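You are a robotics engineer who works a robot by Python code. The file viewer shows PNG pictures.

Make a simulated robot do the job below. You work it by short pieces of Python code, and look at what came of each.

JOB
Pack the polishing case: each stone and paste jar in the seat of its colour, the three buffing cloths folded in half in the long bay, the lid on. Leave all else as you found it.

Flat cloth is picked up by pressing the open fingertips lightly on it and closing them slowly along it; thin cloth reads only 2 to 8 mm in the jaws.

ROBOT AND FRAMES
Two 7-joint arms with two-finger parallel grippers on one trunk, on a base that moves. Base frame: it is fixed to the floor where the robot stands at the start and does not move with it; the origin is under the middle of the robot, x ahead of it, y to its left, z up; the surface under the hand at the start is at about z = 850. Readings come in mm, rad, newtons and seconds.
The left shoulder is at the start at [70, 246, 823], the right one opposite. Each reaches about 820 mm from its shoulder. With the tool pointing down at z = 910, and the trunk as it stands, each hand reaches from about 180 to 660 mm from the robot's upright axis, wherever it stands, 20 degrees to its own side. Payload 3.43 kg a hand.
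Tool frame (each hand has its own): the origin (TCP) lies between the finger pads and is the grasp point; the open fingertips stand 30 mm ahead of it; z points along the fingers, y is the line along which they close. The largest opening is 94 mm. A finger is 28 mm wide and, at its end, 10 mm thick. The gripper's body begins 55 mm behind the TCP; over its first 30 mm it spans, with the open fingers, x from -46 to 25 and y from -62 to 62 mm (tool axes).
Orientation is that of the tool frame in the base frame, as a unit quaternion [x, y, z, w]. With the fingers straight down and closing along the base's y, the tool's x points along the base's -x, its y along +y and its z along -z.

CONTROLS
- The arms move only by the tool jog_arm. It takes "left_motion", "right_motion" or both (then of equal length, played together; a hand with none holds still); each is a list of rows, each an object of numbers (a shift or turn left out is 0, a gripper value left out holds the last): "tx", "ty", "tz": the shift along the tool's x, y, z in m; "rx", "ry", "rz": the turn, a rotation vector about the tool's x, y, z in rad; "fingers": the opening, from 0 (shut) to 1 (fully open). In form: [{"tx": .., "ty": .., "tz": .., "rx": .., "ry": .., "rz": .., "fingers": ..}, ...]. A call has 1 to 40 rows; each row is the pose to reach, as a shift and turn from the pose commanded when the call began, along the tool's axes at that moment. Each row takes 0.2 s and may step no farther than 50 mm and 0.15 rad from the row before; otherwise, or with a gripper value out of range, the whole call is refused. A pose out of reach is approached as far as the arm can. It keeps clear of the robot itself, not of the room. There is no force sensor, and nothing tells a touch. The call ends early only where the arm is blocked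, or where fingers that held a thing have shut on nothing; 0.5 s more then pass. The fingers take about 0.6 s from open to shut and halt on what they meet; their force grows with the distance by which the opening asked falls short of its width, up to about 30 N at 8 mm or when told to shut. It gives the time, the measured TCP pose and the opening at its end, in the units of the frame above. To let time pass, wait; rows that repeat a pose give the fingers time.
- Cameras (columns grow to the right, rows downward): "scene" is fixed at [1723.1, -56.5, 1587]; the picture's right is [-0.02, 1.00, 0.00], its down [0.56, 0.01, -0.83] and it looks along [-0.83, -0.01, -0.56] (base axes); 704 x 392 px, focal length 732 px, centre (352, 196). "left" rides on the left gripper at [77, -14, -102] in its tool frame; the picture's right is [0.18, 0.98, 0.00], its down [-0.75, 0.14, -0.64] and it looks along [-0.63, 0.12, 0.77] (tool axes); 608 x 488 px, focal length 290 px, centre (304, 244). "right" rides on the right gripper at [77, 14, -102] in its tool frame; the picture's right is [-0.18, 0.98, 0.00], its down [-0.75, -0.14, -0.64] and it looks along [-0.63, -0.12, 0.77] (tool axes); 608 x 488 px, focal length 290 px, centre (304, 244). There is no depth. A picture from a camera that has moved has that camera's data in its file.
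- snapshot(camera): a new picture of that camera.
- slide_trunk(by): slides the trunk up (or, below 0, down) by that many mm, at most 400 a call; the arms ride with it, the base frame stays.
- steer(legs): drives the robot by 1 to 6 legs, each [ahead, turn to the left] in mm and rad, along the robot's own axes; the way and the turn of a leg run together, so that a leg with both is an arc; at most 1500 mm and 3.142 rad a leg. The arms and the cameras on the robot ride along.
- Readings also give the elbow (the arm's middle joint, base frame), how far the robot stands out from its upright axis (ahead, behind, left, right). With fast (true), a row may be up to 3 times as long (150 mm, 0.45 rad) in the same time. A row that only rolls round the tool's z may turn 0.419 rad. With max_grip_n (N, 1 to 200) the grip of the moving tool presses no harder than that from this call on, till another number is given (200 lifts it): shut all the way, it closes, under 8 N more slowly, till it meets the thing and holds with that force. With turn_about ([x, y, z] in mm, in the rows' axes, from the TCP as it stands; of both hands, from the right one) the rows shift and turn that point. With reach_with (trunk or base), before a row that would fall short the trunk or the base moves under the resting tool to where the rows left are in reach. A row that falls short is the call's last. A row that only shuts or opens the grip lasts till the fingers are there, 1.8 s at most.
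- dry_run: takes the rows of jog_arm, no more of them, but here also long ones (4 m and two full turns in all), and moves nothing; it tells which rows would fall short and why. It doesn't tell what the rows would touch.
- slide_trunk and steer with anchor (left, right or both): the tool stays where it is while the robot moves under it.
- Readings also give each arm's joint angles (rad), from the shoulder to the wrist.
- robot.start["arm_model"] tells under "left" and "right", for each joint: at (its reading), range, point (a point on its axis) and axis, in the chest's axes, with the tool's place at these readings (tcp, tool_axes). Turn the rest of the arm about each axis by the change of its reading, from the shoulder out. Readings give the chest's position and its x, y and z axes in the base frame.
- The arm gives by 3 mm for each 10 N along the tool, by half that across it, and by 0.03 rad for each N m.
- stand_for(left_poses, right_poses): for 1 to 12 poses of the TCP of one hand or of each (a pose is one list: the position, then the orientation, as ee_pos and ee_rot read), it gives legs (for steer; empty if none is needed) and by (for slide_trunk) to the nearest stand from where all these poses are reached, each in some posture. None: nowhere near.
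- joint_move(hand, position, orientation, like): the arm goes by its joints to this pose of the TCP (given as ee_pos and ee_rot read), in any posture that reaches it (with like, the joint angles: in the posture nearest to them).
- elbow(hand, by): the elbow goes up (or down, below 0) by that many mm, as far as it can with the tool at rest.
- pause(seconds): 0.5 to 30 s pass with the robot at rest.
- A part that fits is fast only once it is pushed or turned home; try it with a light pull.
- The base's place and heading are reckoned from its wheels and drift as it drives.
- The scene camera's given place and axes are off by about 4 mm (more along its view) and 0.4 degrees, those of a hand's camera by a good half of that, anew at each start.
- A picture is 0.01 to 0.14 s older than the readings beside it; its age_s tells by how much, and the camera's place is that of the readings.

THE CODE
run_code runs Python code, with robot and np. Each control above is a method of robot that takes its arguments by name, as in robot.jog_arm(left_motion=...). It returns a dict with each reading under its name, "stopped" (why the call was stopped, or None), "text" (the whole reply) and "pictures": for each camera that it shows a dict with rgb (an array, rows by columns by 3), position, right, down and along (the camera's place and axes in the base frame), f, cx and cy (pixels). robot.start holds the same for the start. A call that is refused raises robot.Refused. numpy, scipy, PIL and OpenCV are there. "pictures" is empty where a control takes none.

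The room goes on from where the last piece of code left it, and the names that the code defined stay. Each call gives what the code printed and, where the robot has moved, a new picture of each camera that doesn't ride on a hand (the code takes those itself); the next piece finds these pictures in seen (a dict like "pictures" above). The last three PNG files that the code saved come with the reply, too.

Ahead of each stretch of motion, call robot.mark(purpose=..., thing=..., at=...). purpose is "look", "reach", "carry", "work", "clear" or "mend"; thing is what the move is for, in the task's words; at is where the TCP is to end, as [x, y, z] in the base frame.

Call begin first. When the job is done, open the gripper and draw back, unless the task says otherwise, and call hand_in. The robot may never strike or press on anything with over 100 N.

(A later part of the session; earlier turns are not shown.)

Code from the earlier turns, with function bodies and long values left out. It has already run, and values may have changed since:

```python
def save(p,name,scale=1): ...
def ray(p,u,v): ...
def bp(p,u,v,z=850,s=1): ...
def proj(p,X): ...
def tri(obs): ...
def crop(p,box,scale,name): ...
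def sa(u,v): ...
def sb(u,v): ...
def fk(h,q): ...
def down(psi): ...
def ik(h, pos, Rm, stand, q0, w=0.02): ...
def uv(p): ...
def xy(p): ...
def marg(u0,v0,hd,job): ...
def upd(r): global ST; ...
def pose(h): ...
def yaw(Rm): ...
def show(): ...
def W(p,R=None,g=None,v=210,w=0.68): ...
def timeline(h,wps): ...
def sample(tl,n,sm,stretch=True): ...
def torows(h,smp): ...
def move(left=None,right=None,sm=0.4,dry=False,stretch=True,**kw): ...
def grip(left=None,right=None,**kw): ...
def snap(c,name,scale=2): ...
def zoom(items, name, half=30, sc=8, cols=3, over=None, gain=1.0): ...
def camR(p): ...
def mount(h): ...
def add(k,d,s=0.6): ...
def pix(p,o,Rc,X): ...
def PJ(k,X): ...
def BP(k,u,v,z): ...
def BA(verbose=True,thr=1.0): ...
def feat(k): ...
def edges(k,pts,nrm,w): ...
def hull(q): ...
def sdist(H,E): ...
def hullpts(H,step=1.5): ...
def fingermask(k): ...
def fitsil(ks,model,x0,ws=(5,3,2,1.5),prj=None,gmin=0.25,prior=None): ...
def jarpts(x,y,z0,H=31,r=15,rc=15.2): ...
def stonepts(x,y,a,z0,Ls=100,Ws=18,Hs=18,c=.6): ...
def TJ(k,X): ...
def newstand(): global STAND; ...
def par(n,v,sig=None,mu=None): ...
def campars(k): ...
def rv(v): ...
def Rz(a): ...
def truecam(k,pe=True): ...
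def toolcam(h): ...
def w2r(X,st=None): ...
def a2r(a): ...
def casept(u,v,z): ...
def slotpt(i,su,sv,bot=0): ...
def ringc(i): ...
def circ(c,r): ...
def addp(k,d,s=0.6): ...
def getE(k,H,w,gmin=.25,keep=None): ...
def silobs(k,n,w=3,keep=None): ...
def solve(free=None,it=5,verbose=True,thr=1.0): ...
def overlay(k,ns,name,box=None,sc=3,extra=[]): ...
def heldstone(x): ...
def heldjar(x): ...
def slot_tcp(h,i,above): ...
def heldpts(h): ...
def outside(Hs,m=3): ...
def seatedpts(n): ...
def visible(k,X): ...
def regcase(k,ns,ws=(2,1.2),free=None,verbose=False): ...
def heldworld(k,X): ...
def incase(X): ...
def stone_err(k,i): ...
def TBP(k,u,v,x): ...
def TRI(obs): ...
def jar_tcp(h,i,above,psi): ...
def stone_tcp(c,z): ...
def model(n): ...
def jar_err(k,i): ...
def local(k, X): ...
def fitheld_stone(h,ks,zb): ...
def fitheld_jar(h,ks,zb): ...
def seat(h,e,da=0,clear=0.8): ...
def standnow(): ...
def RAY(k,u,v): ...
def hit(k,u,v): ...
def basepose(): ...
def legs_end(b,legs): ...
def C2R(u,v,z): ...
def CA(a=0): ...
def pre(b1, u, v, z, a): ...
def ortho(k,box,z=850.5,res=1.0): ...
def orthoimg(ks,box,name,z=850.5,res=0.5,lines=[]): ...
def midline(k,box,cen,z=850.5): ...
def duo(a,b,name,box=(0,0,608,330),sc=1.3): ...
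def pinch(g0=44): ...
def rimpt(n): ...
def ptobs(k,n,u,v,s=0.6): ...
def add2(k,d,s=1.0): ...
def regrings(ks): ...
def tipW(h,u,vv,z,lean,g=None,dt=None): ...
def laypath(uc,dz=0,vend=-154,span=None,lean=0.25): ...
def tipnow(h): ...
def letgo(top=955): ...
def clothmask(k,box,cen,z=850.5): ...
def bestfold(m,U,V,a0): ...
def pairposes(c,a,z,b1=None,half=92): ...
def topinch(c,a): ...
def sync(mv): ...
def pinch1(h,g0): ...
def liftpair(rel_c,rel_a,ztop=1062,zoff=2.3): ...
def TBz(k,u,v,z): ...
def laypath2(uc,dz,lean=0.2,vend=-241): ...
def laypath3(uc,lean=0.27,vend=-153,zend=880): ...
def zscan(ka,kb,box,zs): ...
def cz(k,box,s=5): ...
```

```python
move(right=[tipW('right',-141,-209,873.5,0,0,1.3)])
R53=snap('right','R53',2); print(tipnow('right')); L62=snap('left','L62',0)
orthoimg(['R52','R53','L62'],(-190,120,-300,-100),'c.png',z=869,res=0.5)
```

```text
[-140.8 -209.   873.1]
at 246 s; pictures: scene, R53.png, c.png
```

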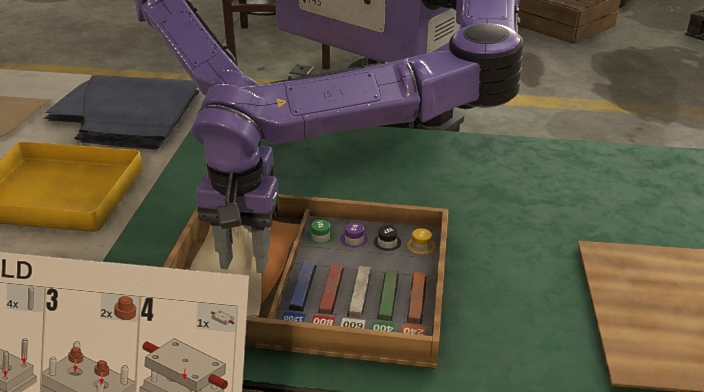

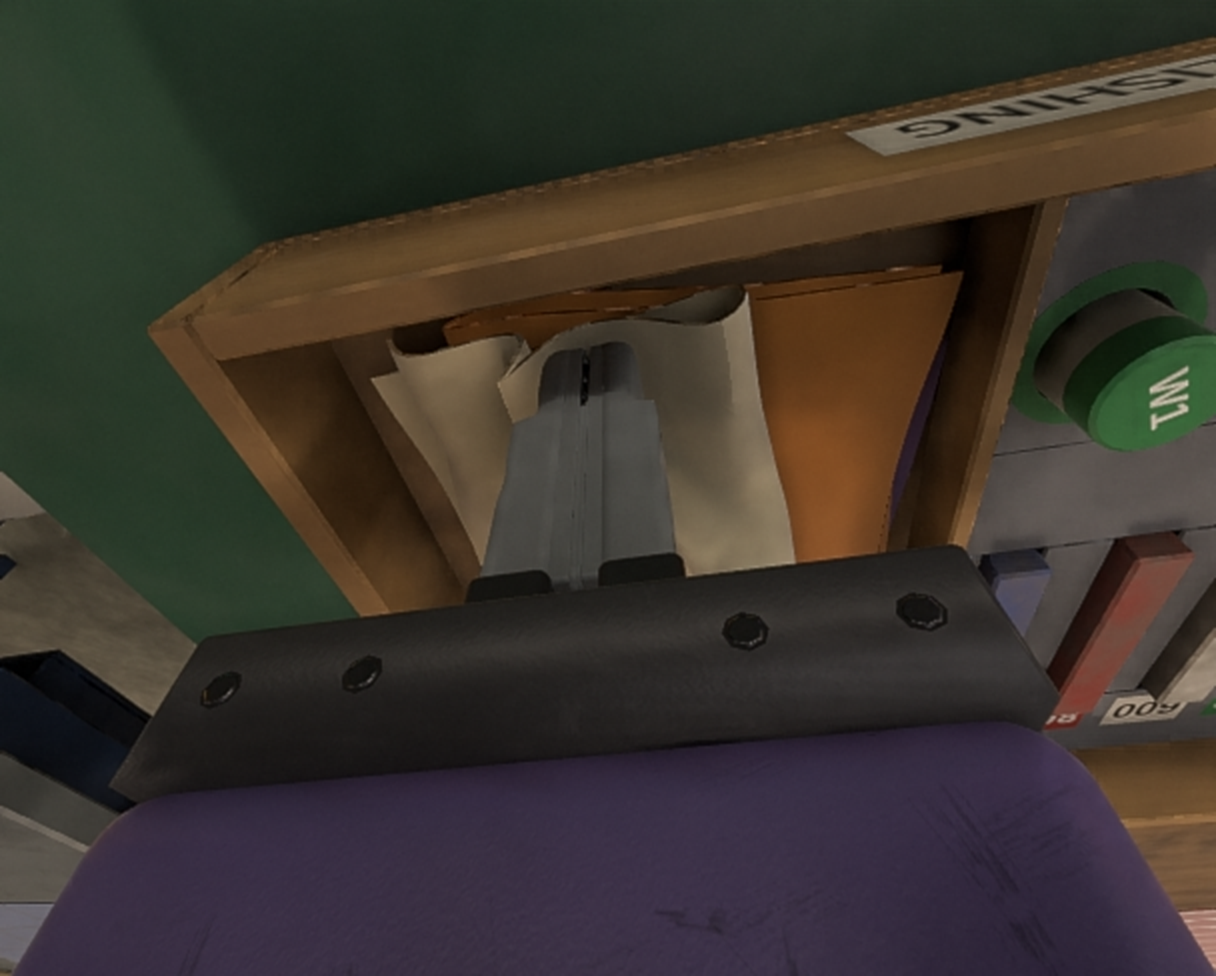

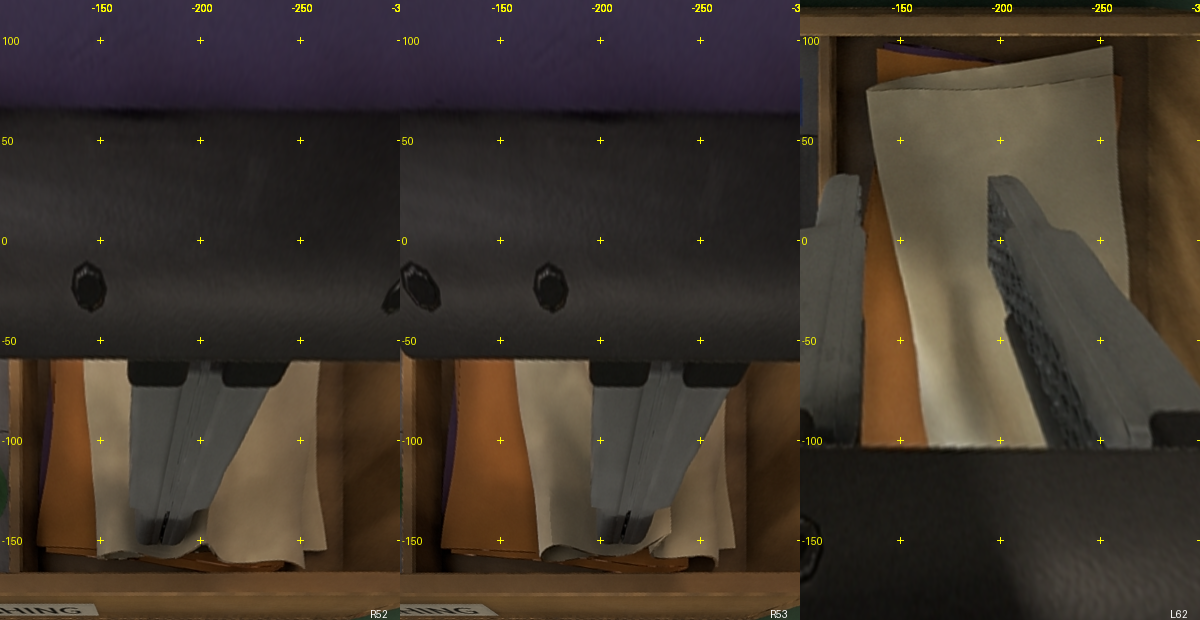

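```python
robot.mark(purpose='mend',thing='cream buffing cloth',at=list(map(float,C2R(-141,-166,902))))
move(right=[tipW('right',-141.5,-180,872.5,0,0,1.2),tipW('right',-141.5,-166,871.3,0,0,0.7)])
R54=snap('right','R54',2); print(tipnow('right')); L63=snap('left','L63',0)
orthoimg(['R52','R54','L63'],(-190,120,-300,-100),'c.png',z=869,res=0.5)
```

```text
[-141.9 -166.7  871.3]
at 249 s; pictures: scene, R54.png, c.png
```

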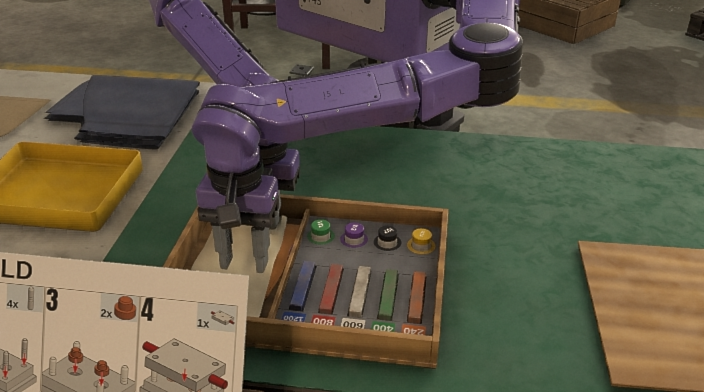

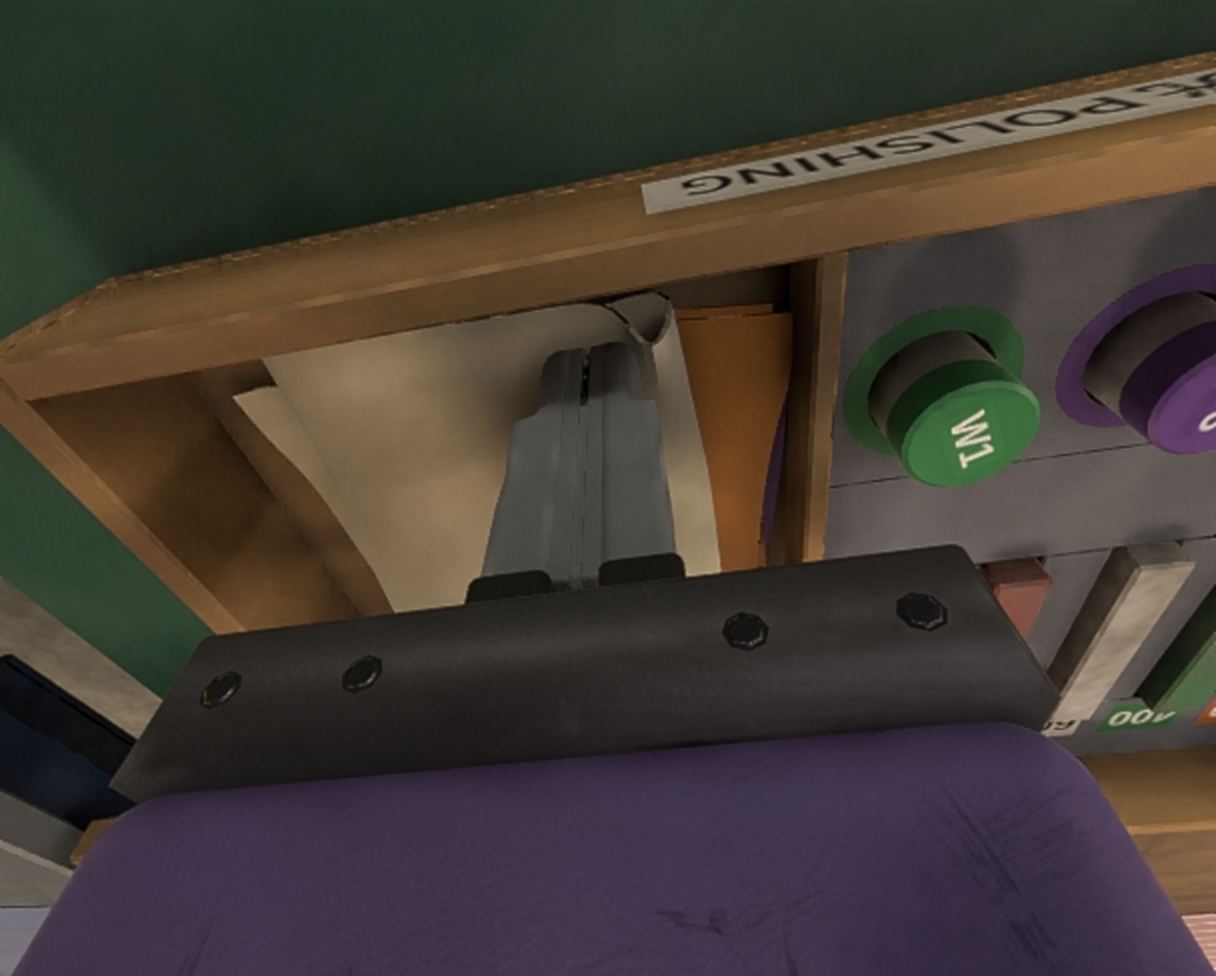

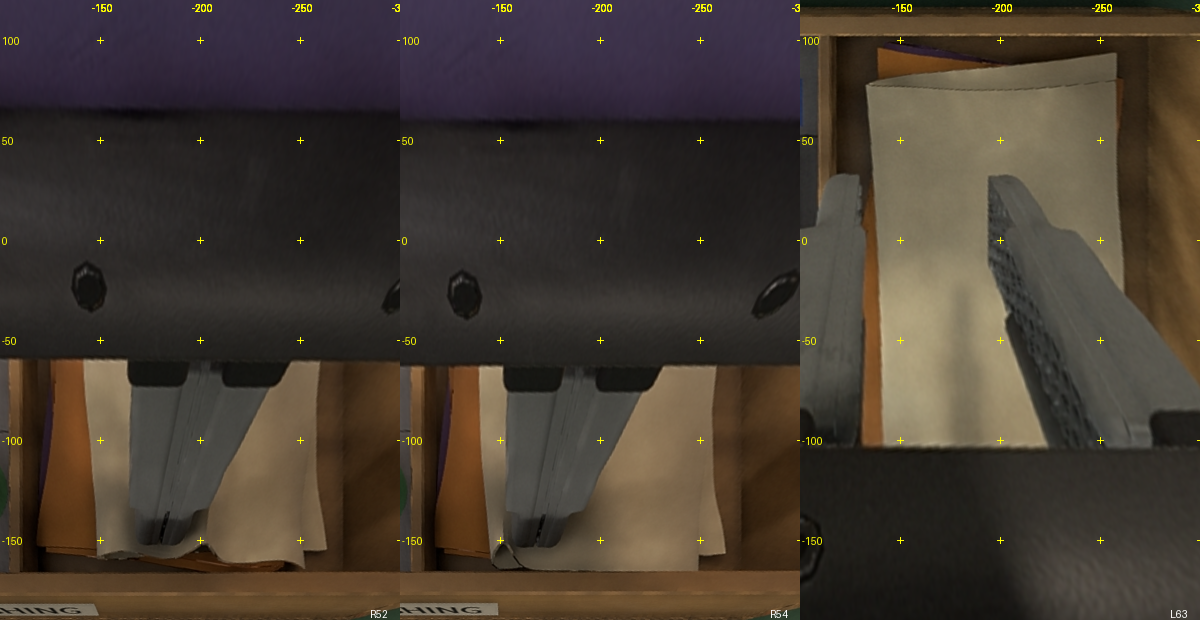

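```python
robot.mark(purpose='clear',thing='cream buffing cloth',at=list(map(float,C2R(-135,-148,965))))
move(right=[tipW('right',-141.5,-163,875,0,0,0.35),tipW('right',-141.5,-149,879,0,0,0.6),tipW('right',-138,-146,900,0,0,0.4),tipW('right',-125,-146,940,0,0,0.5)])
R55=snap('right','R55',2); print(tipnow('right')); L64=snap('left','L64',0)
orthoimg(['R54','R55','L64'],(-190,120,-300,-100),'c.png',z=869,res=0.5)
```

```text
[-125.3 -145.3  939.8]
at 251 s; pictures: scene, R55.png, c.png
```

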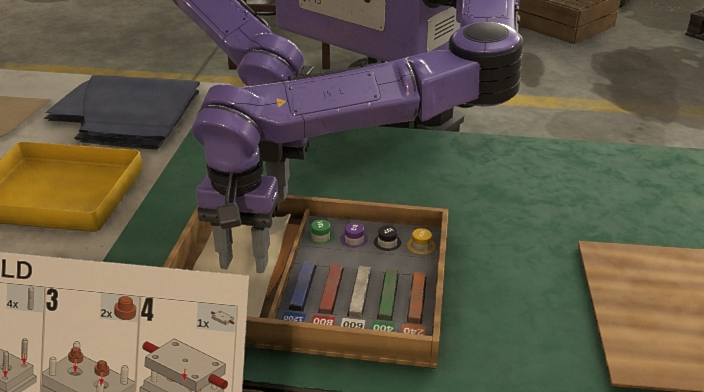

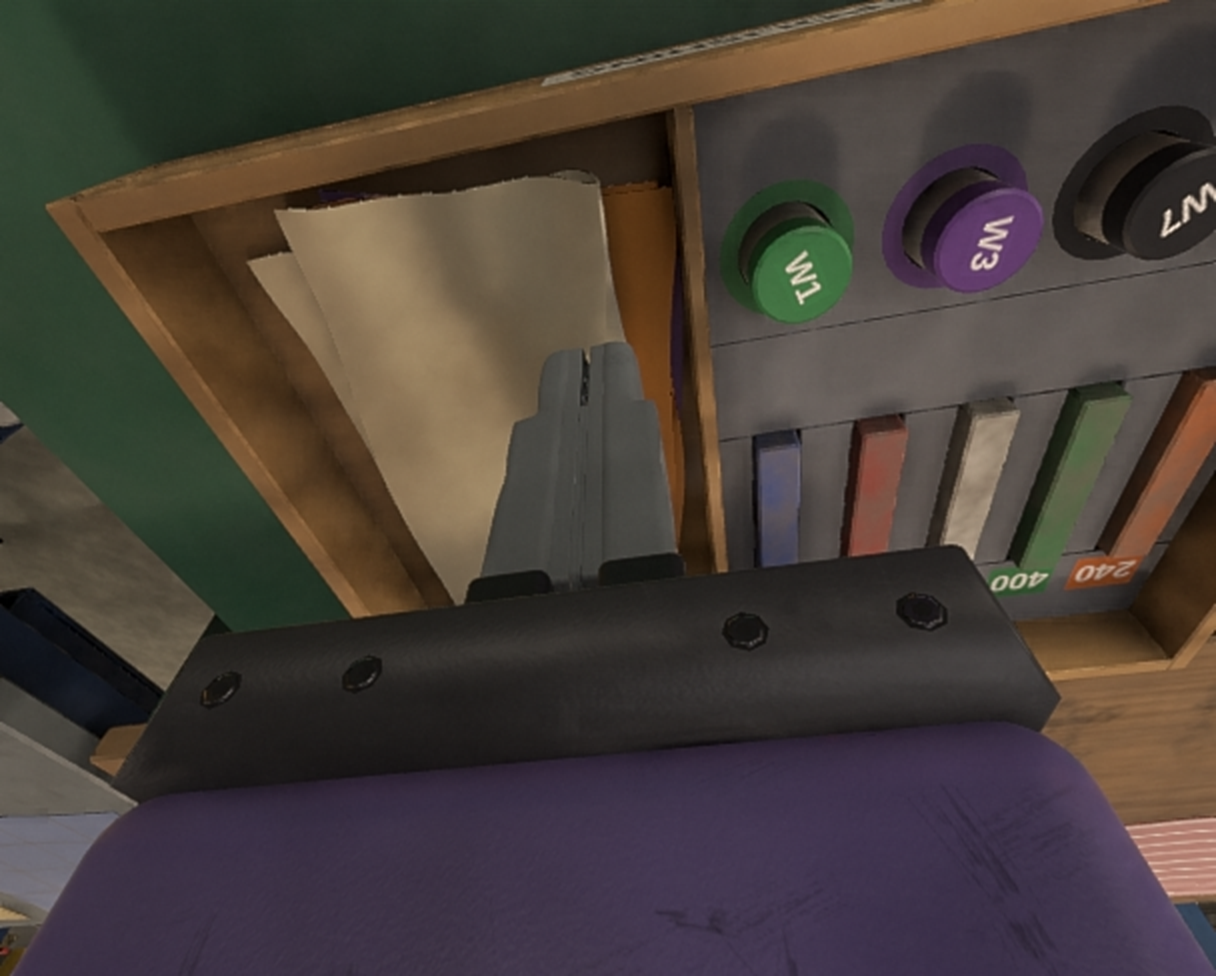

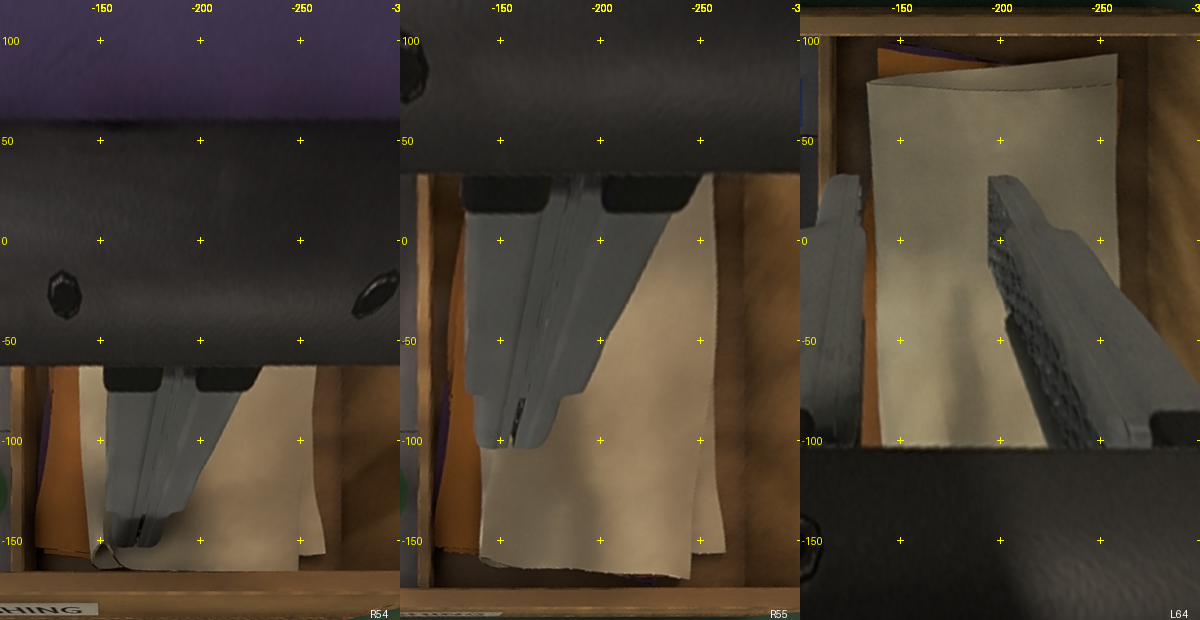

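```python
for n,k,p,z in [('top near','R55',(275,210),869),('bot near','R55',(249,262),863),('fold near','R55',(598,180),868),('top far','L64',None,0)]:
    if p: print(n,incase(BP(k,p[0]/2,p[1]/2,z)).round(1))
cz('R55',(220,140,720,440),5).save('a.png'); cz('L64',(500,130,1000,430),5).save('b.png')
S47=snap('scene','S47',0); crop(S47,(170,190,330,330),8,'c.png')
```

```text
top near [-169.4 -244.1  869. ]
bot near [-154.5 -265.7  863. ]
fold near [-158.9 -139.7  868. ]
at 251 s; pictures: a.png, b.png, c.png
```

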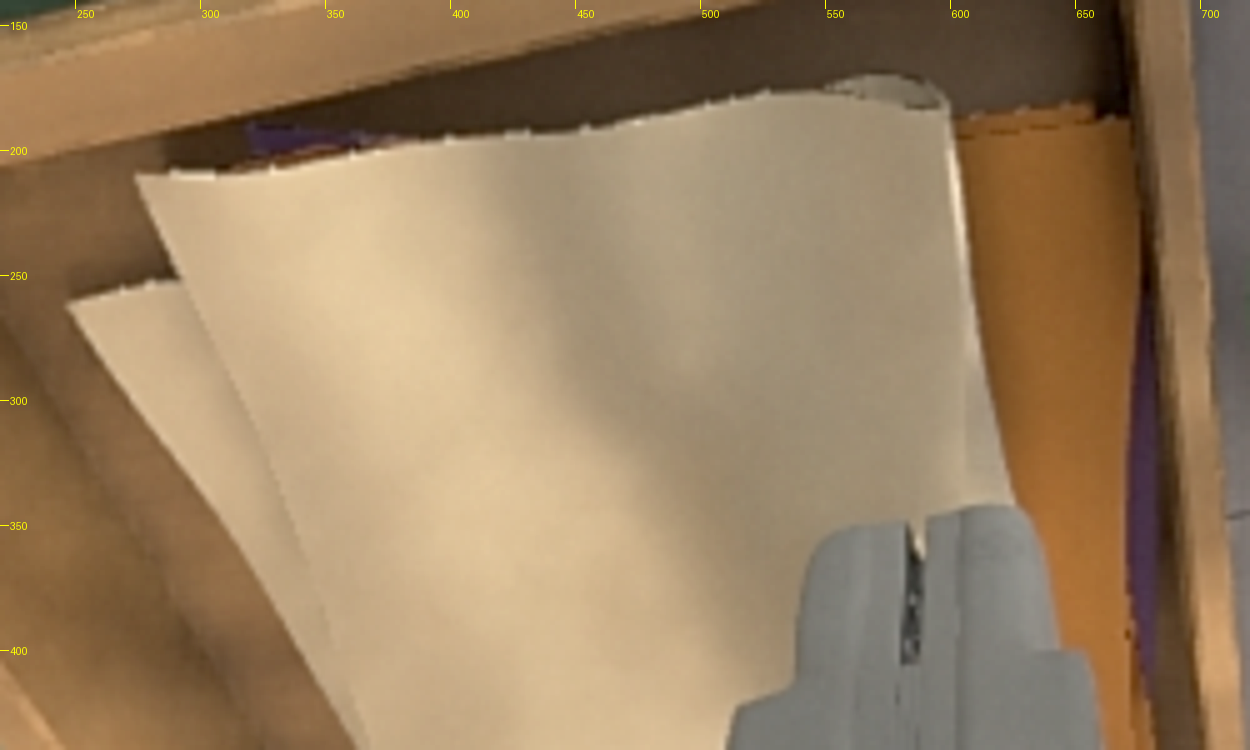

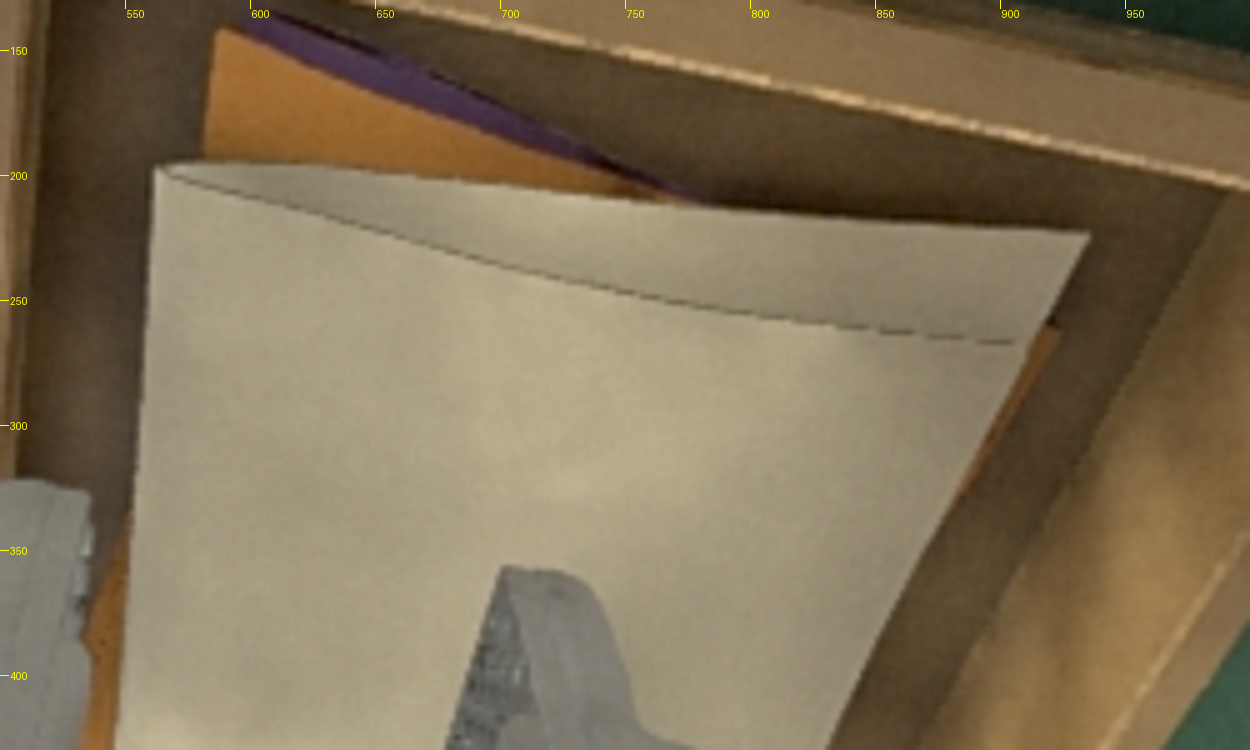

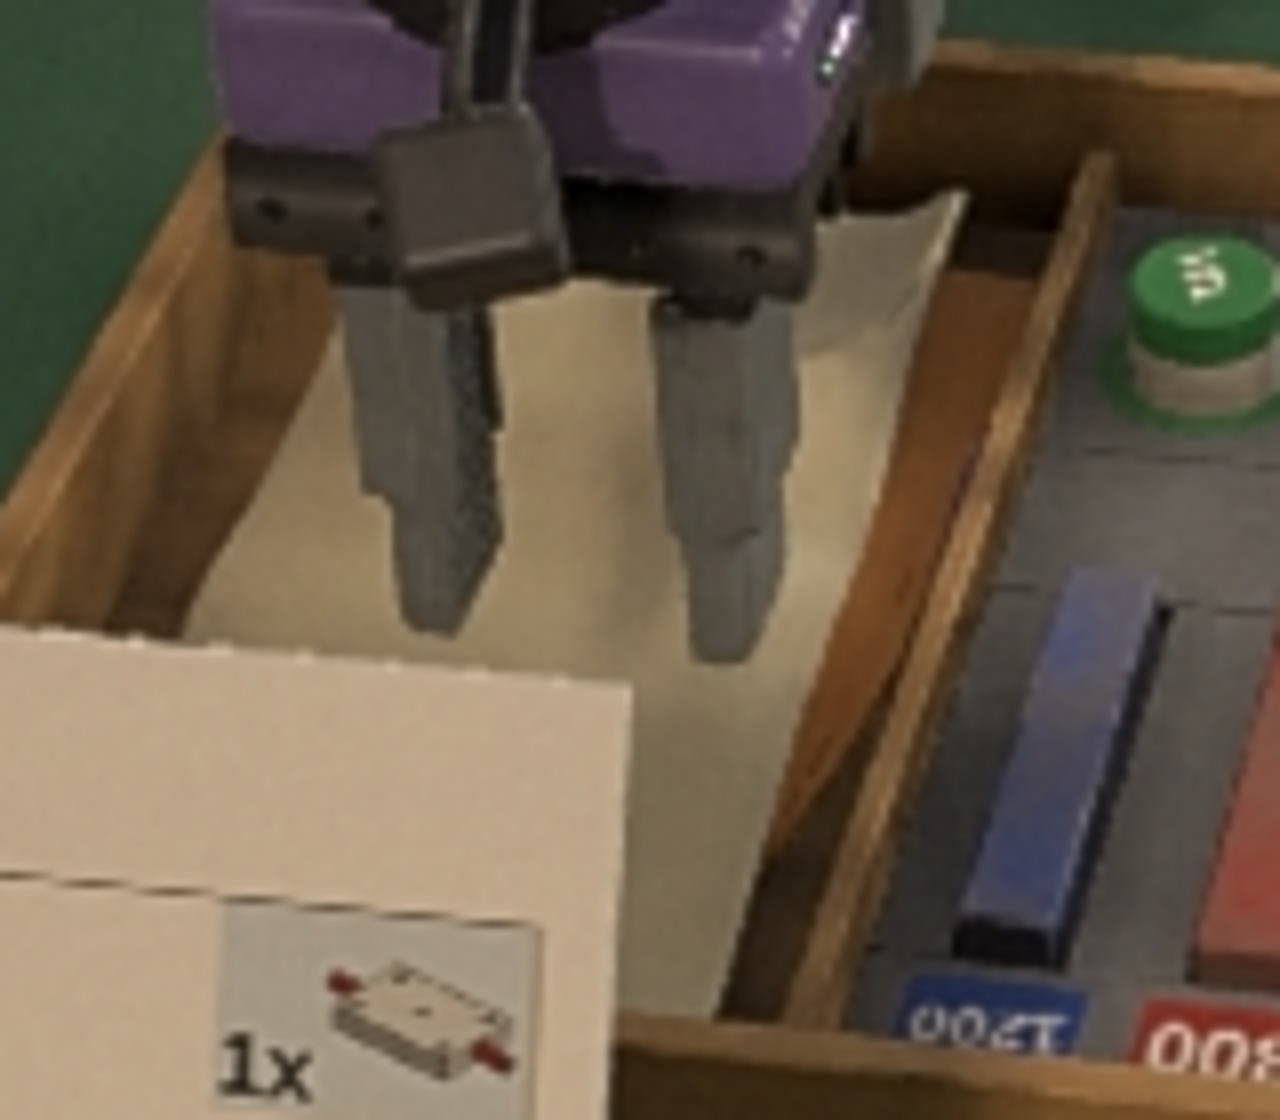

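```python
robot.mark(purpose='mend',thing='cream buffing cloth',at=list(map(float,C2R(-146,-226,903))))
move(right=[tipW('right',-140,-215,905,0,0,0.7),tipW('right',-146,-226,874,0,0,0.7)])
R56=snap('right','R56',2); print(tipnow('right'))
orthoimg(['R55','R56'],(-190,-40,-300,-100),'c.png',z=869,res=0.3)
```

```text
[-145.7 -226.4  874.1]
at 254 s; pictures: scene, R56.png, c.png
```

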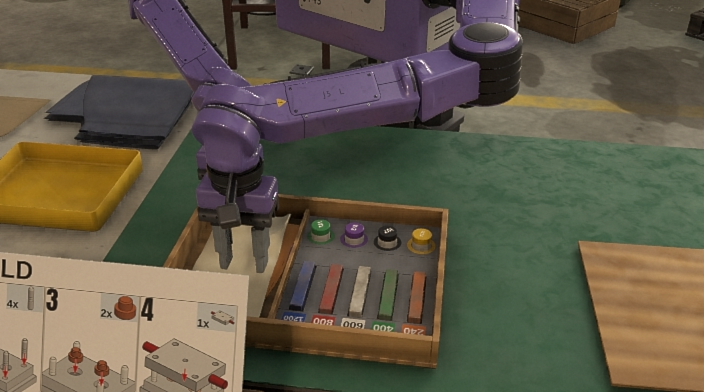

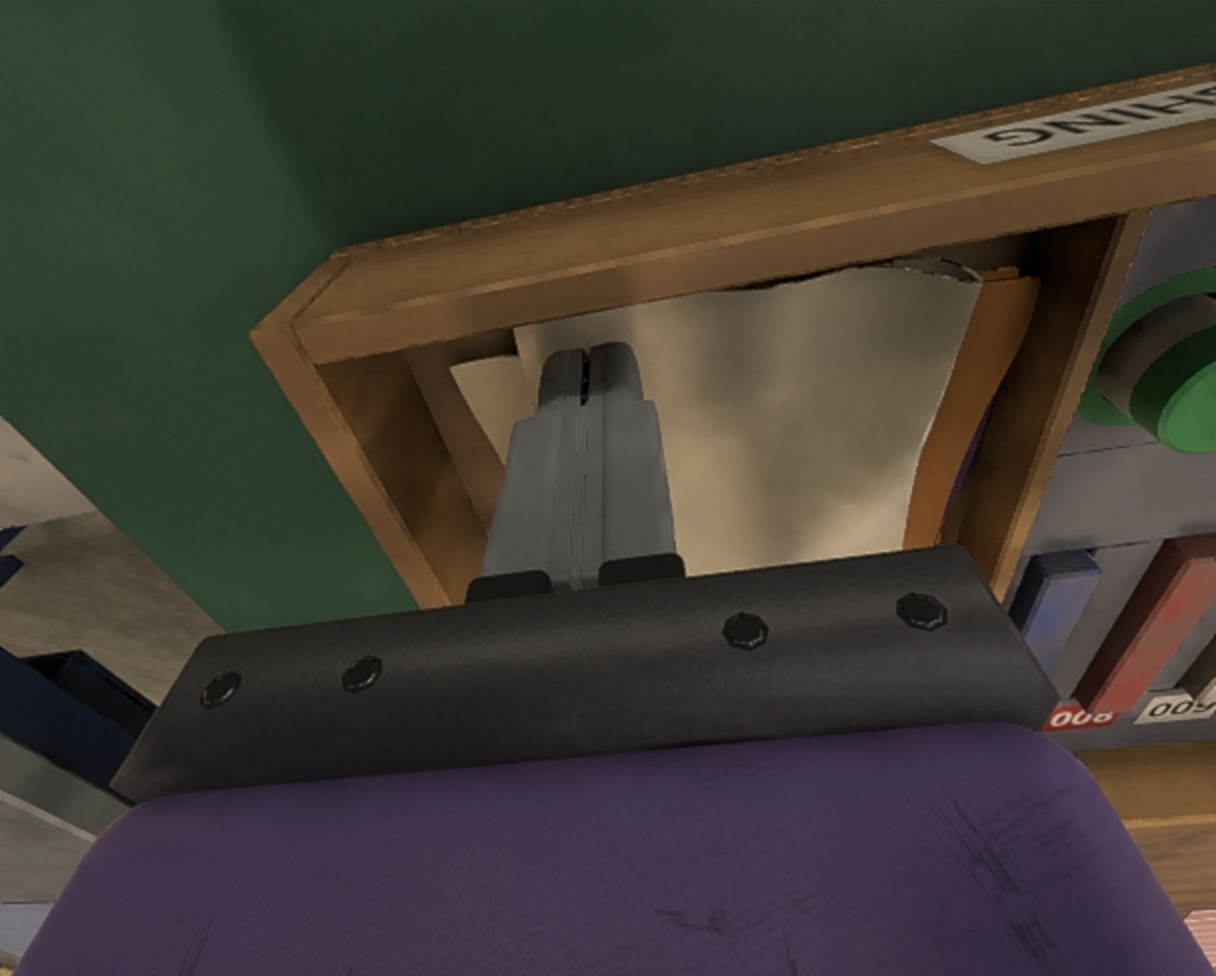

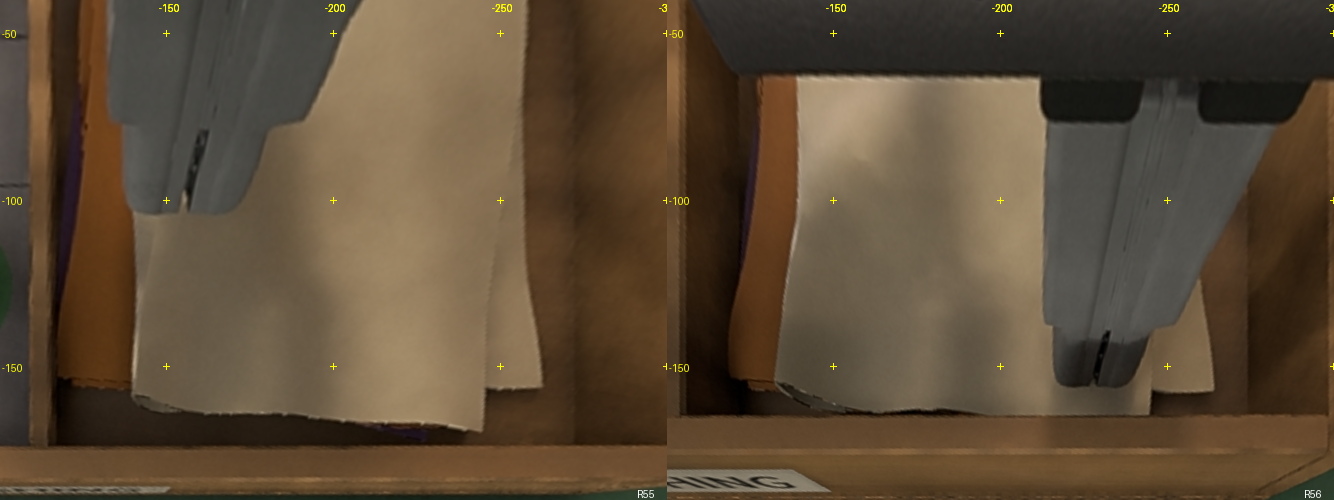

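```python
robot.mark(purpose='mend',thing='cream buffing cloth',at=list(map(float,C2R(-139,-238,902))))
move(right=[tipW('right',-146,-226,872.8,0,0,0.3),tipW('right',-139,-238,872.0,0,0,1.0)])
R57=snap('right','R57',2); print(tipnow('right')); L65=snap('left','L65',0)
orthoimg(['R56','R57'],(-190,-40,-300,-100),'c.png',z=869,res=0.3)
```

```text
[-139.4 -237.7  872.4]
at 256 s; pictures: scene, R57.png, c.png
```

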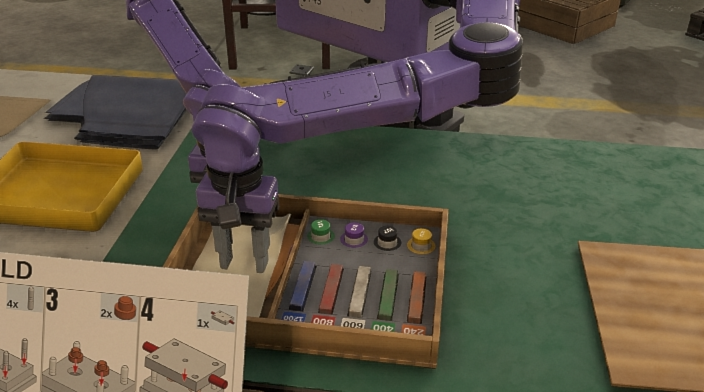

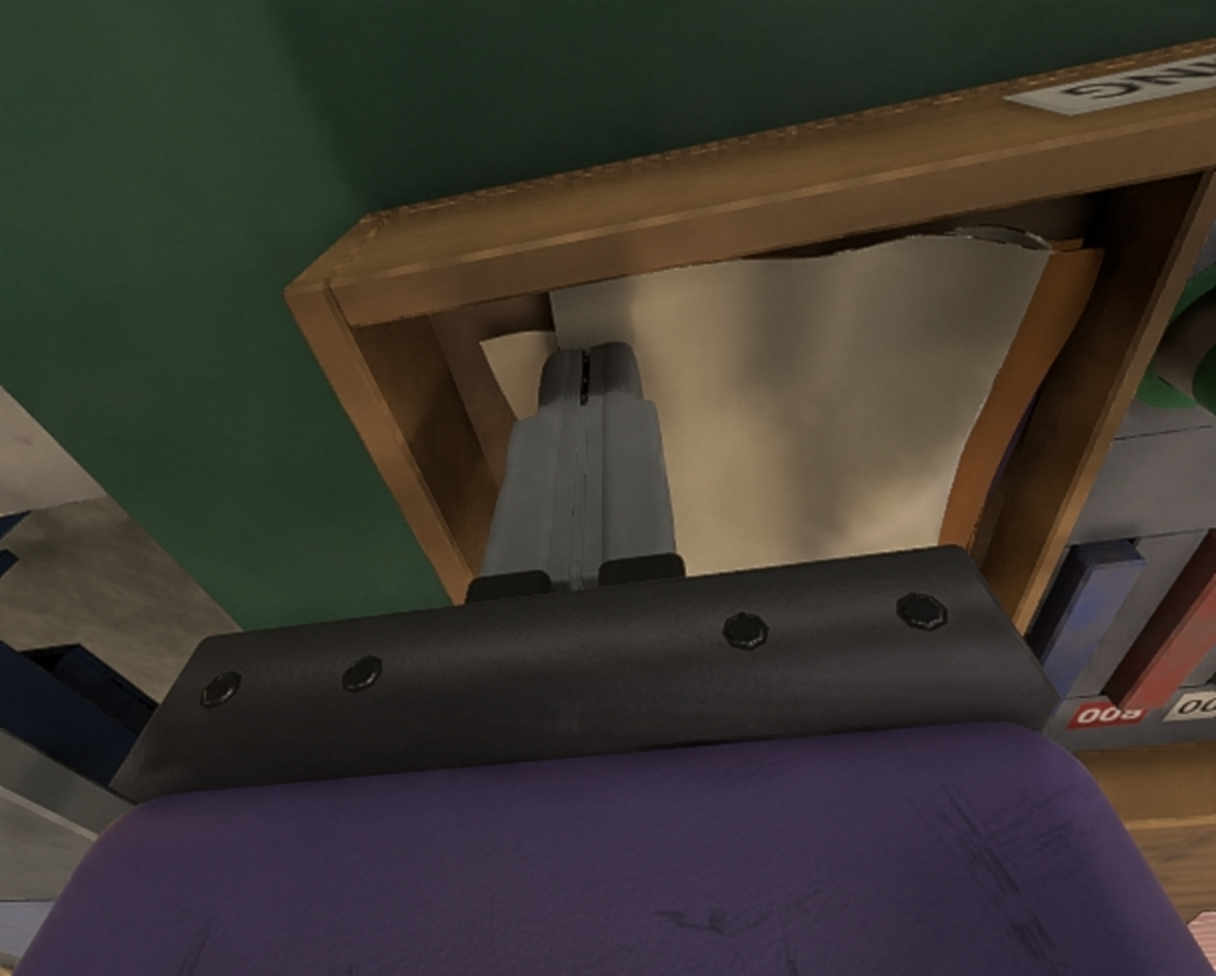

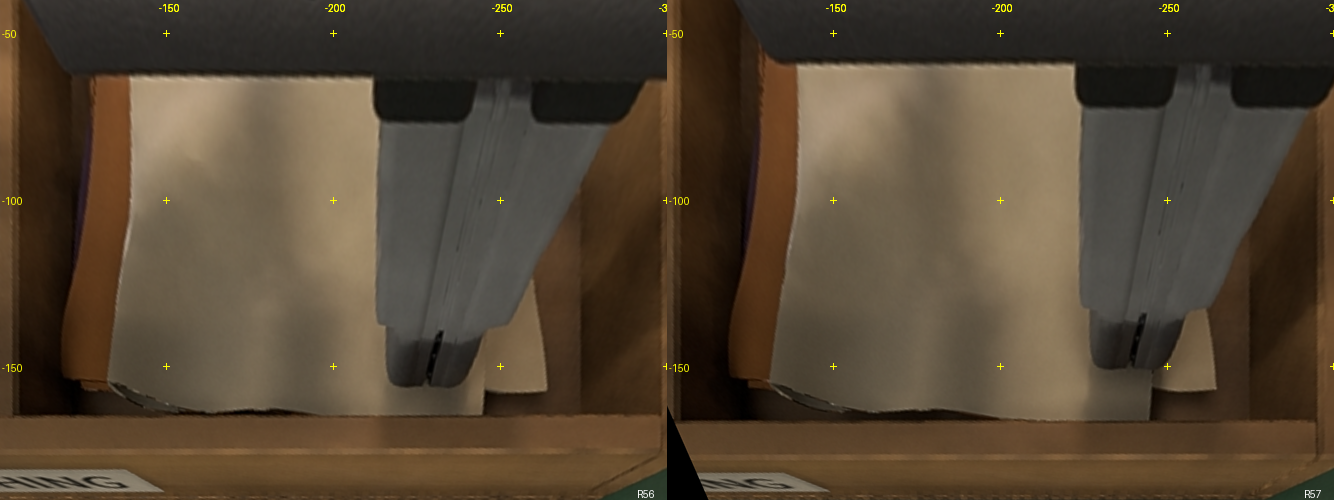

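```python
robot.mark(purpose='mend',thing='cream buffing cloth',at=list(map(float,C2R(-140,-236,901))))
move(right=[tipW('right',-140,-236,877,0,0,0.25),tipW('right',-146,-225,877,0,0,0.35),tipW('right',-146,-225,870.8,0,0,0.5),tipW('right',-140,-236,870.5,0,0,1.0)])
R58=snap('right','R58',2); print(tipnow('right')); L66=snap('left','L66',0)
orthoimg(['R57','R58'],(-190,-40,-300,-100),'c.png',z=869,res=0.3)
```

```text
[-140.2 -235.6  870. ]
at 258 s; pictures: scene, R58.png, c.png
```

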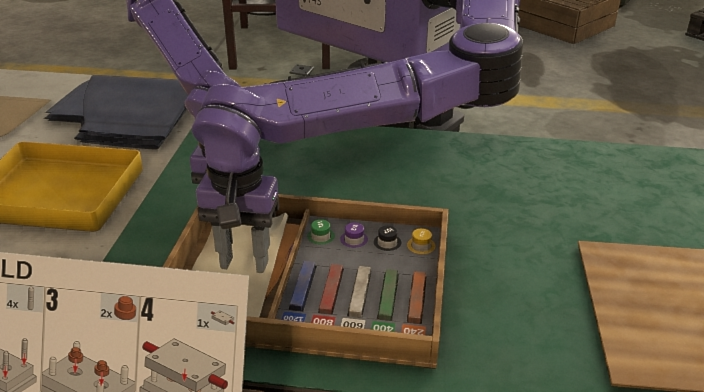

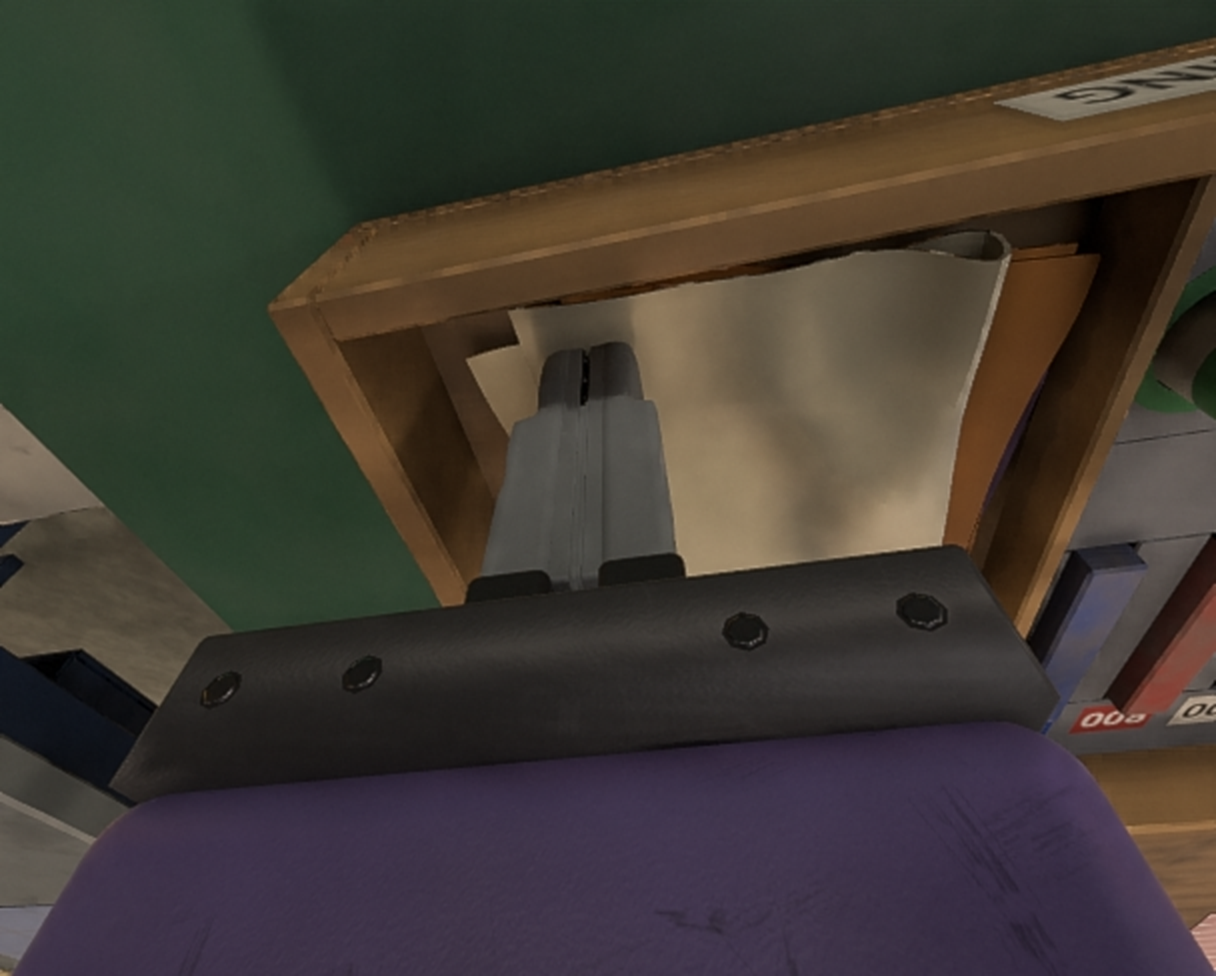

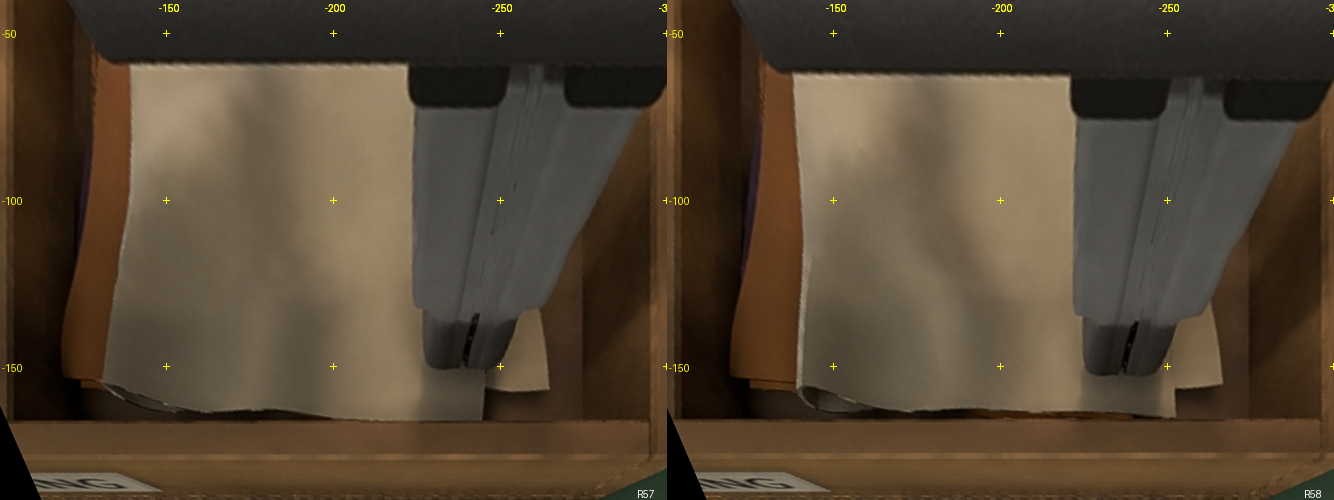

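```python
robot.mark(purpose='mend',thing='cream buffing cloth',at=list(map(float,C2R(-134,-246,900))))
move(right=[tipW('right',-134,-246,869.7,0,0,1.0)])
R59=snap('right','R59',2); print(tipnow('right')); L67=snap('left','L67',0)
orthoimg(['R58','R59'],(-190,-40,-300,-100),'c.png',z=869,res=0.3)
```

```text
[-133.7 -245.9  869.6]
at 260 s; pictures: scene, R59.png, c.png
```

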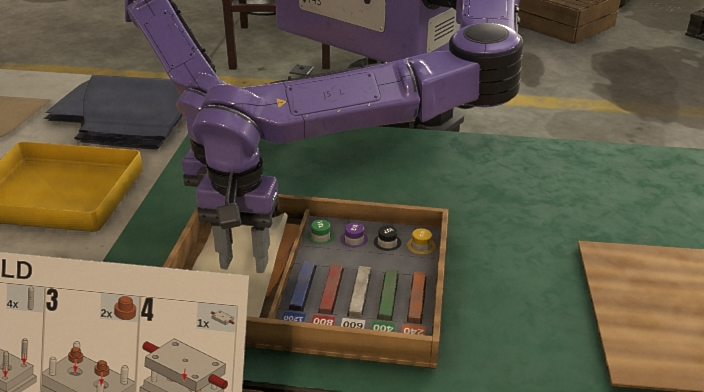

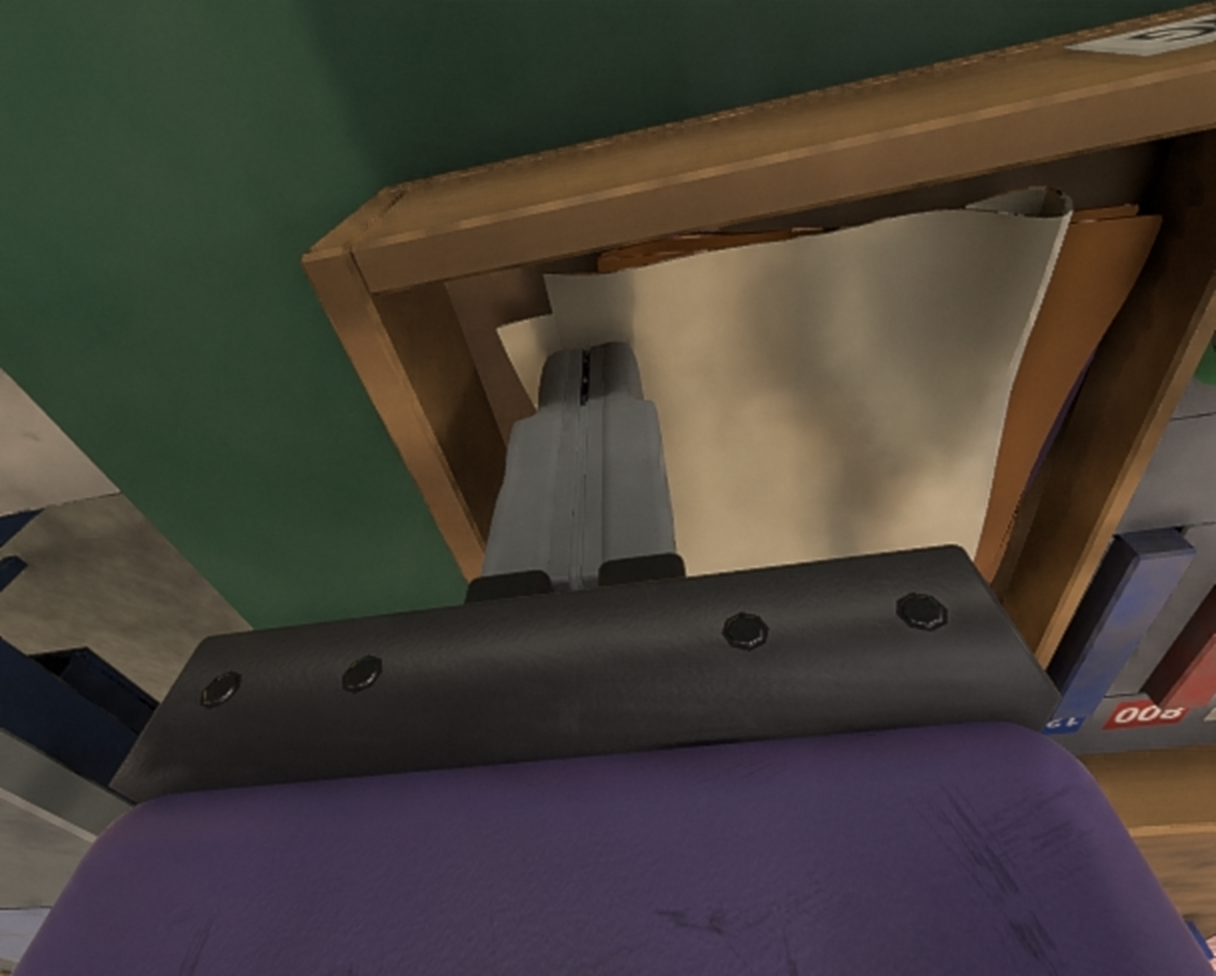

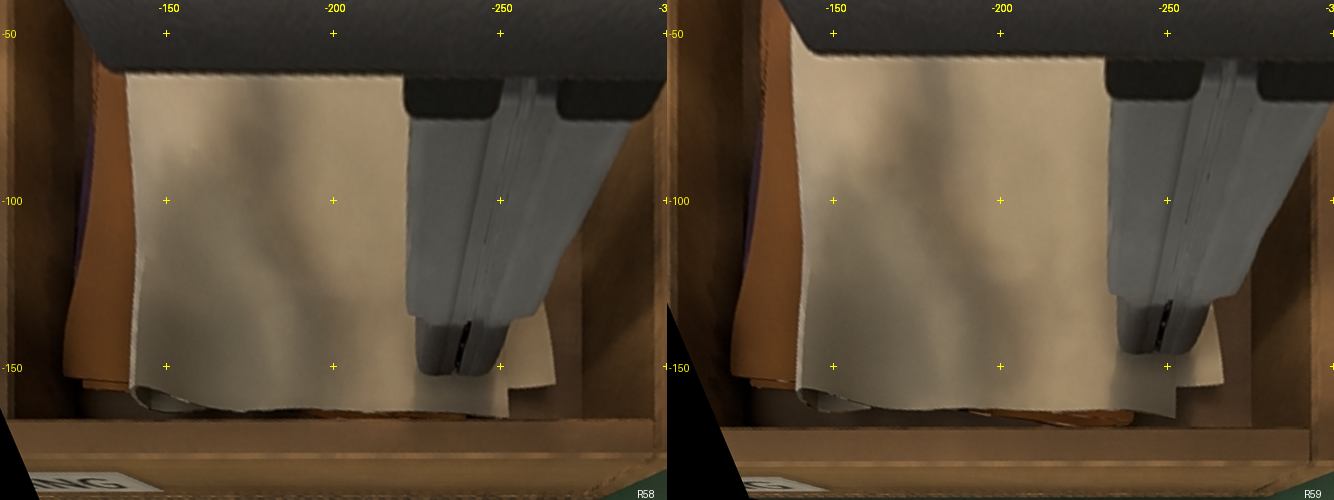

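```python
robot.mark(purpose='mend',thing='cream buffing cloth',at=list(map(float,C2R(-139,-236,900))))
move(right=[tipW('right',-135,-244,878,0,0,0.25),tipW('right',-147,-222,878,0,0,0.45),tipW('right',-147,-222,870.3,0,0,0.5),tipW('right',-139,-236,870.1,0,0,1.1)])
R60=snap('right','R60',2); print(tipnow('right')); L68=snap('left','L68',0)
orthoimg(['R59','R60'],(-190,-40,-300,-100),'c.png',z=869,res=0.3)
```

```text
[-139.4 -235.9  870.7]
at 263 s; pictures: scene, R60.png, c.png
```

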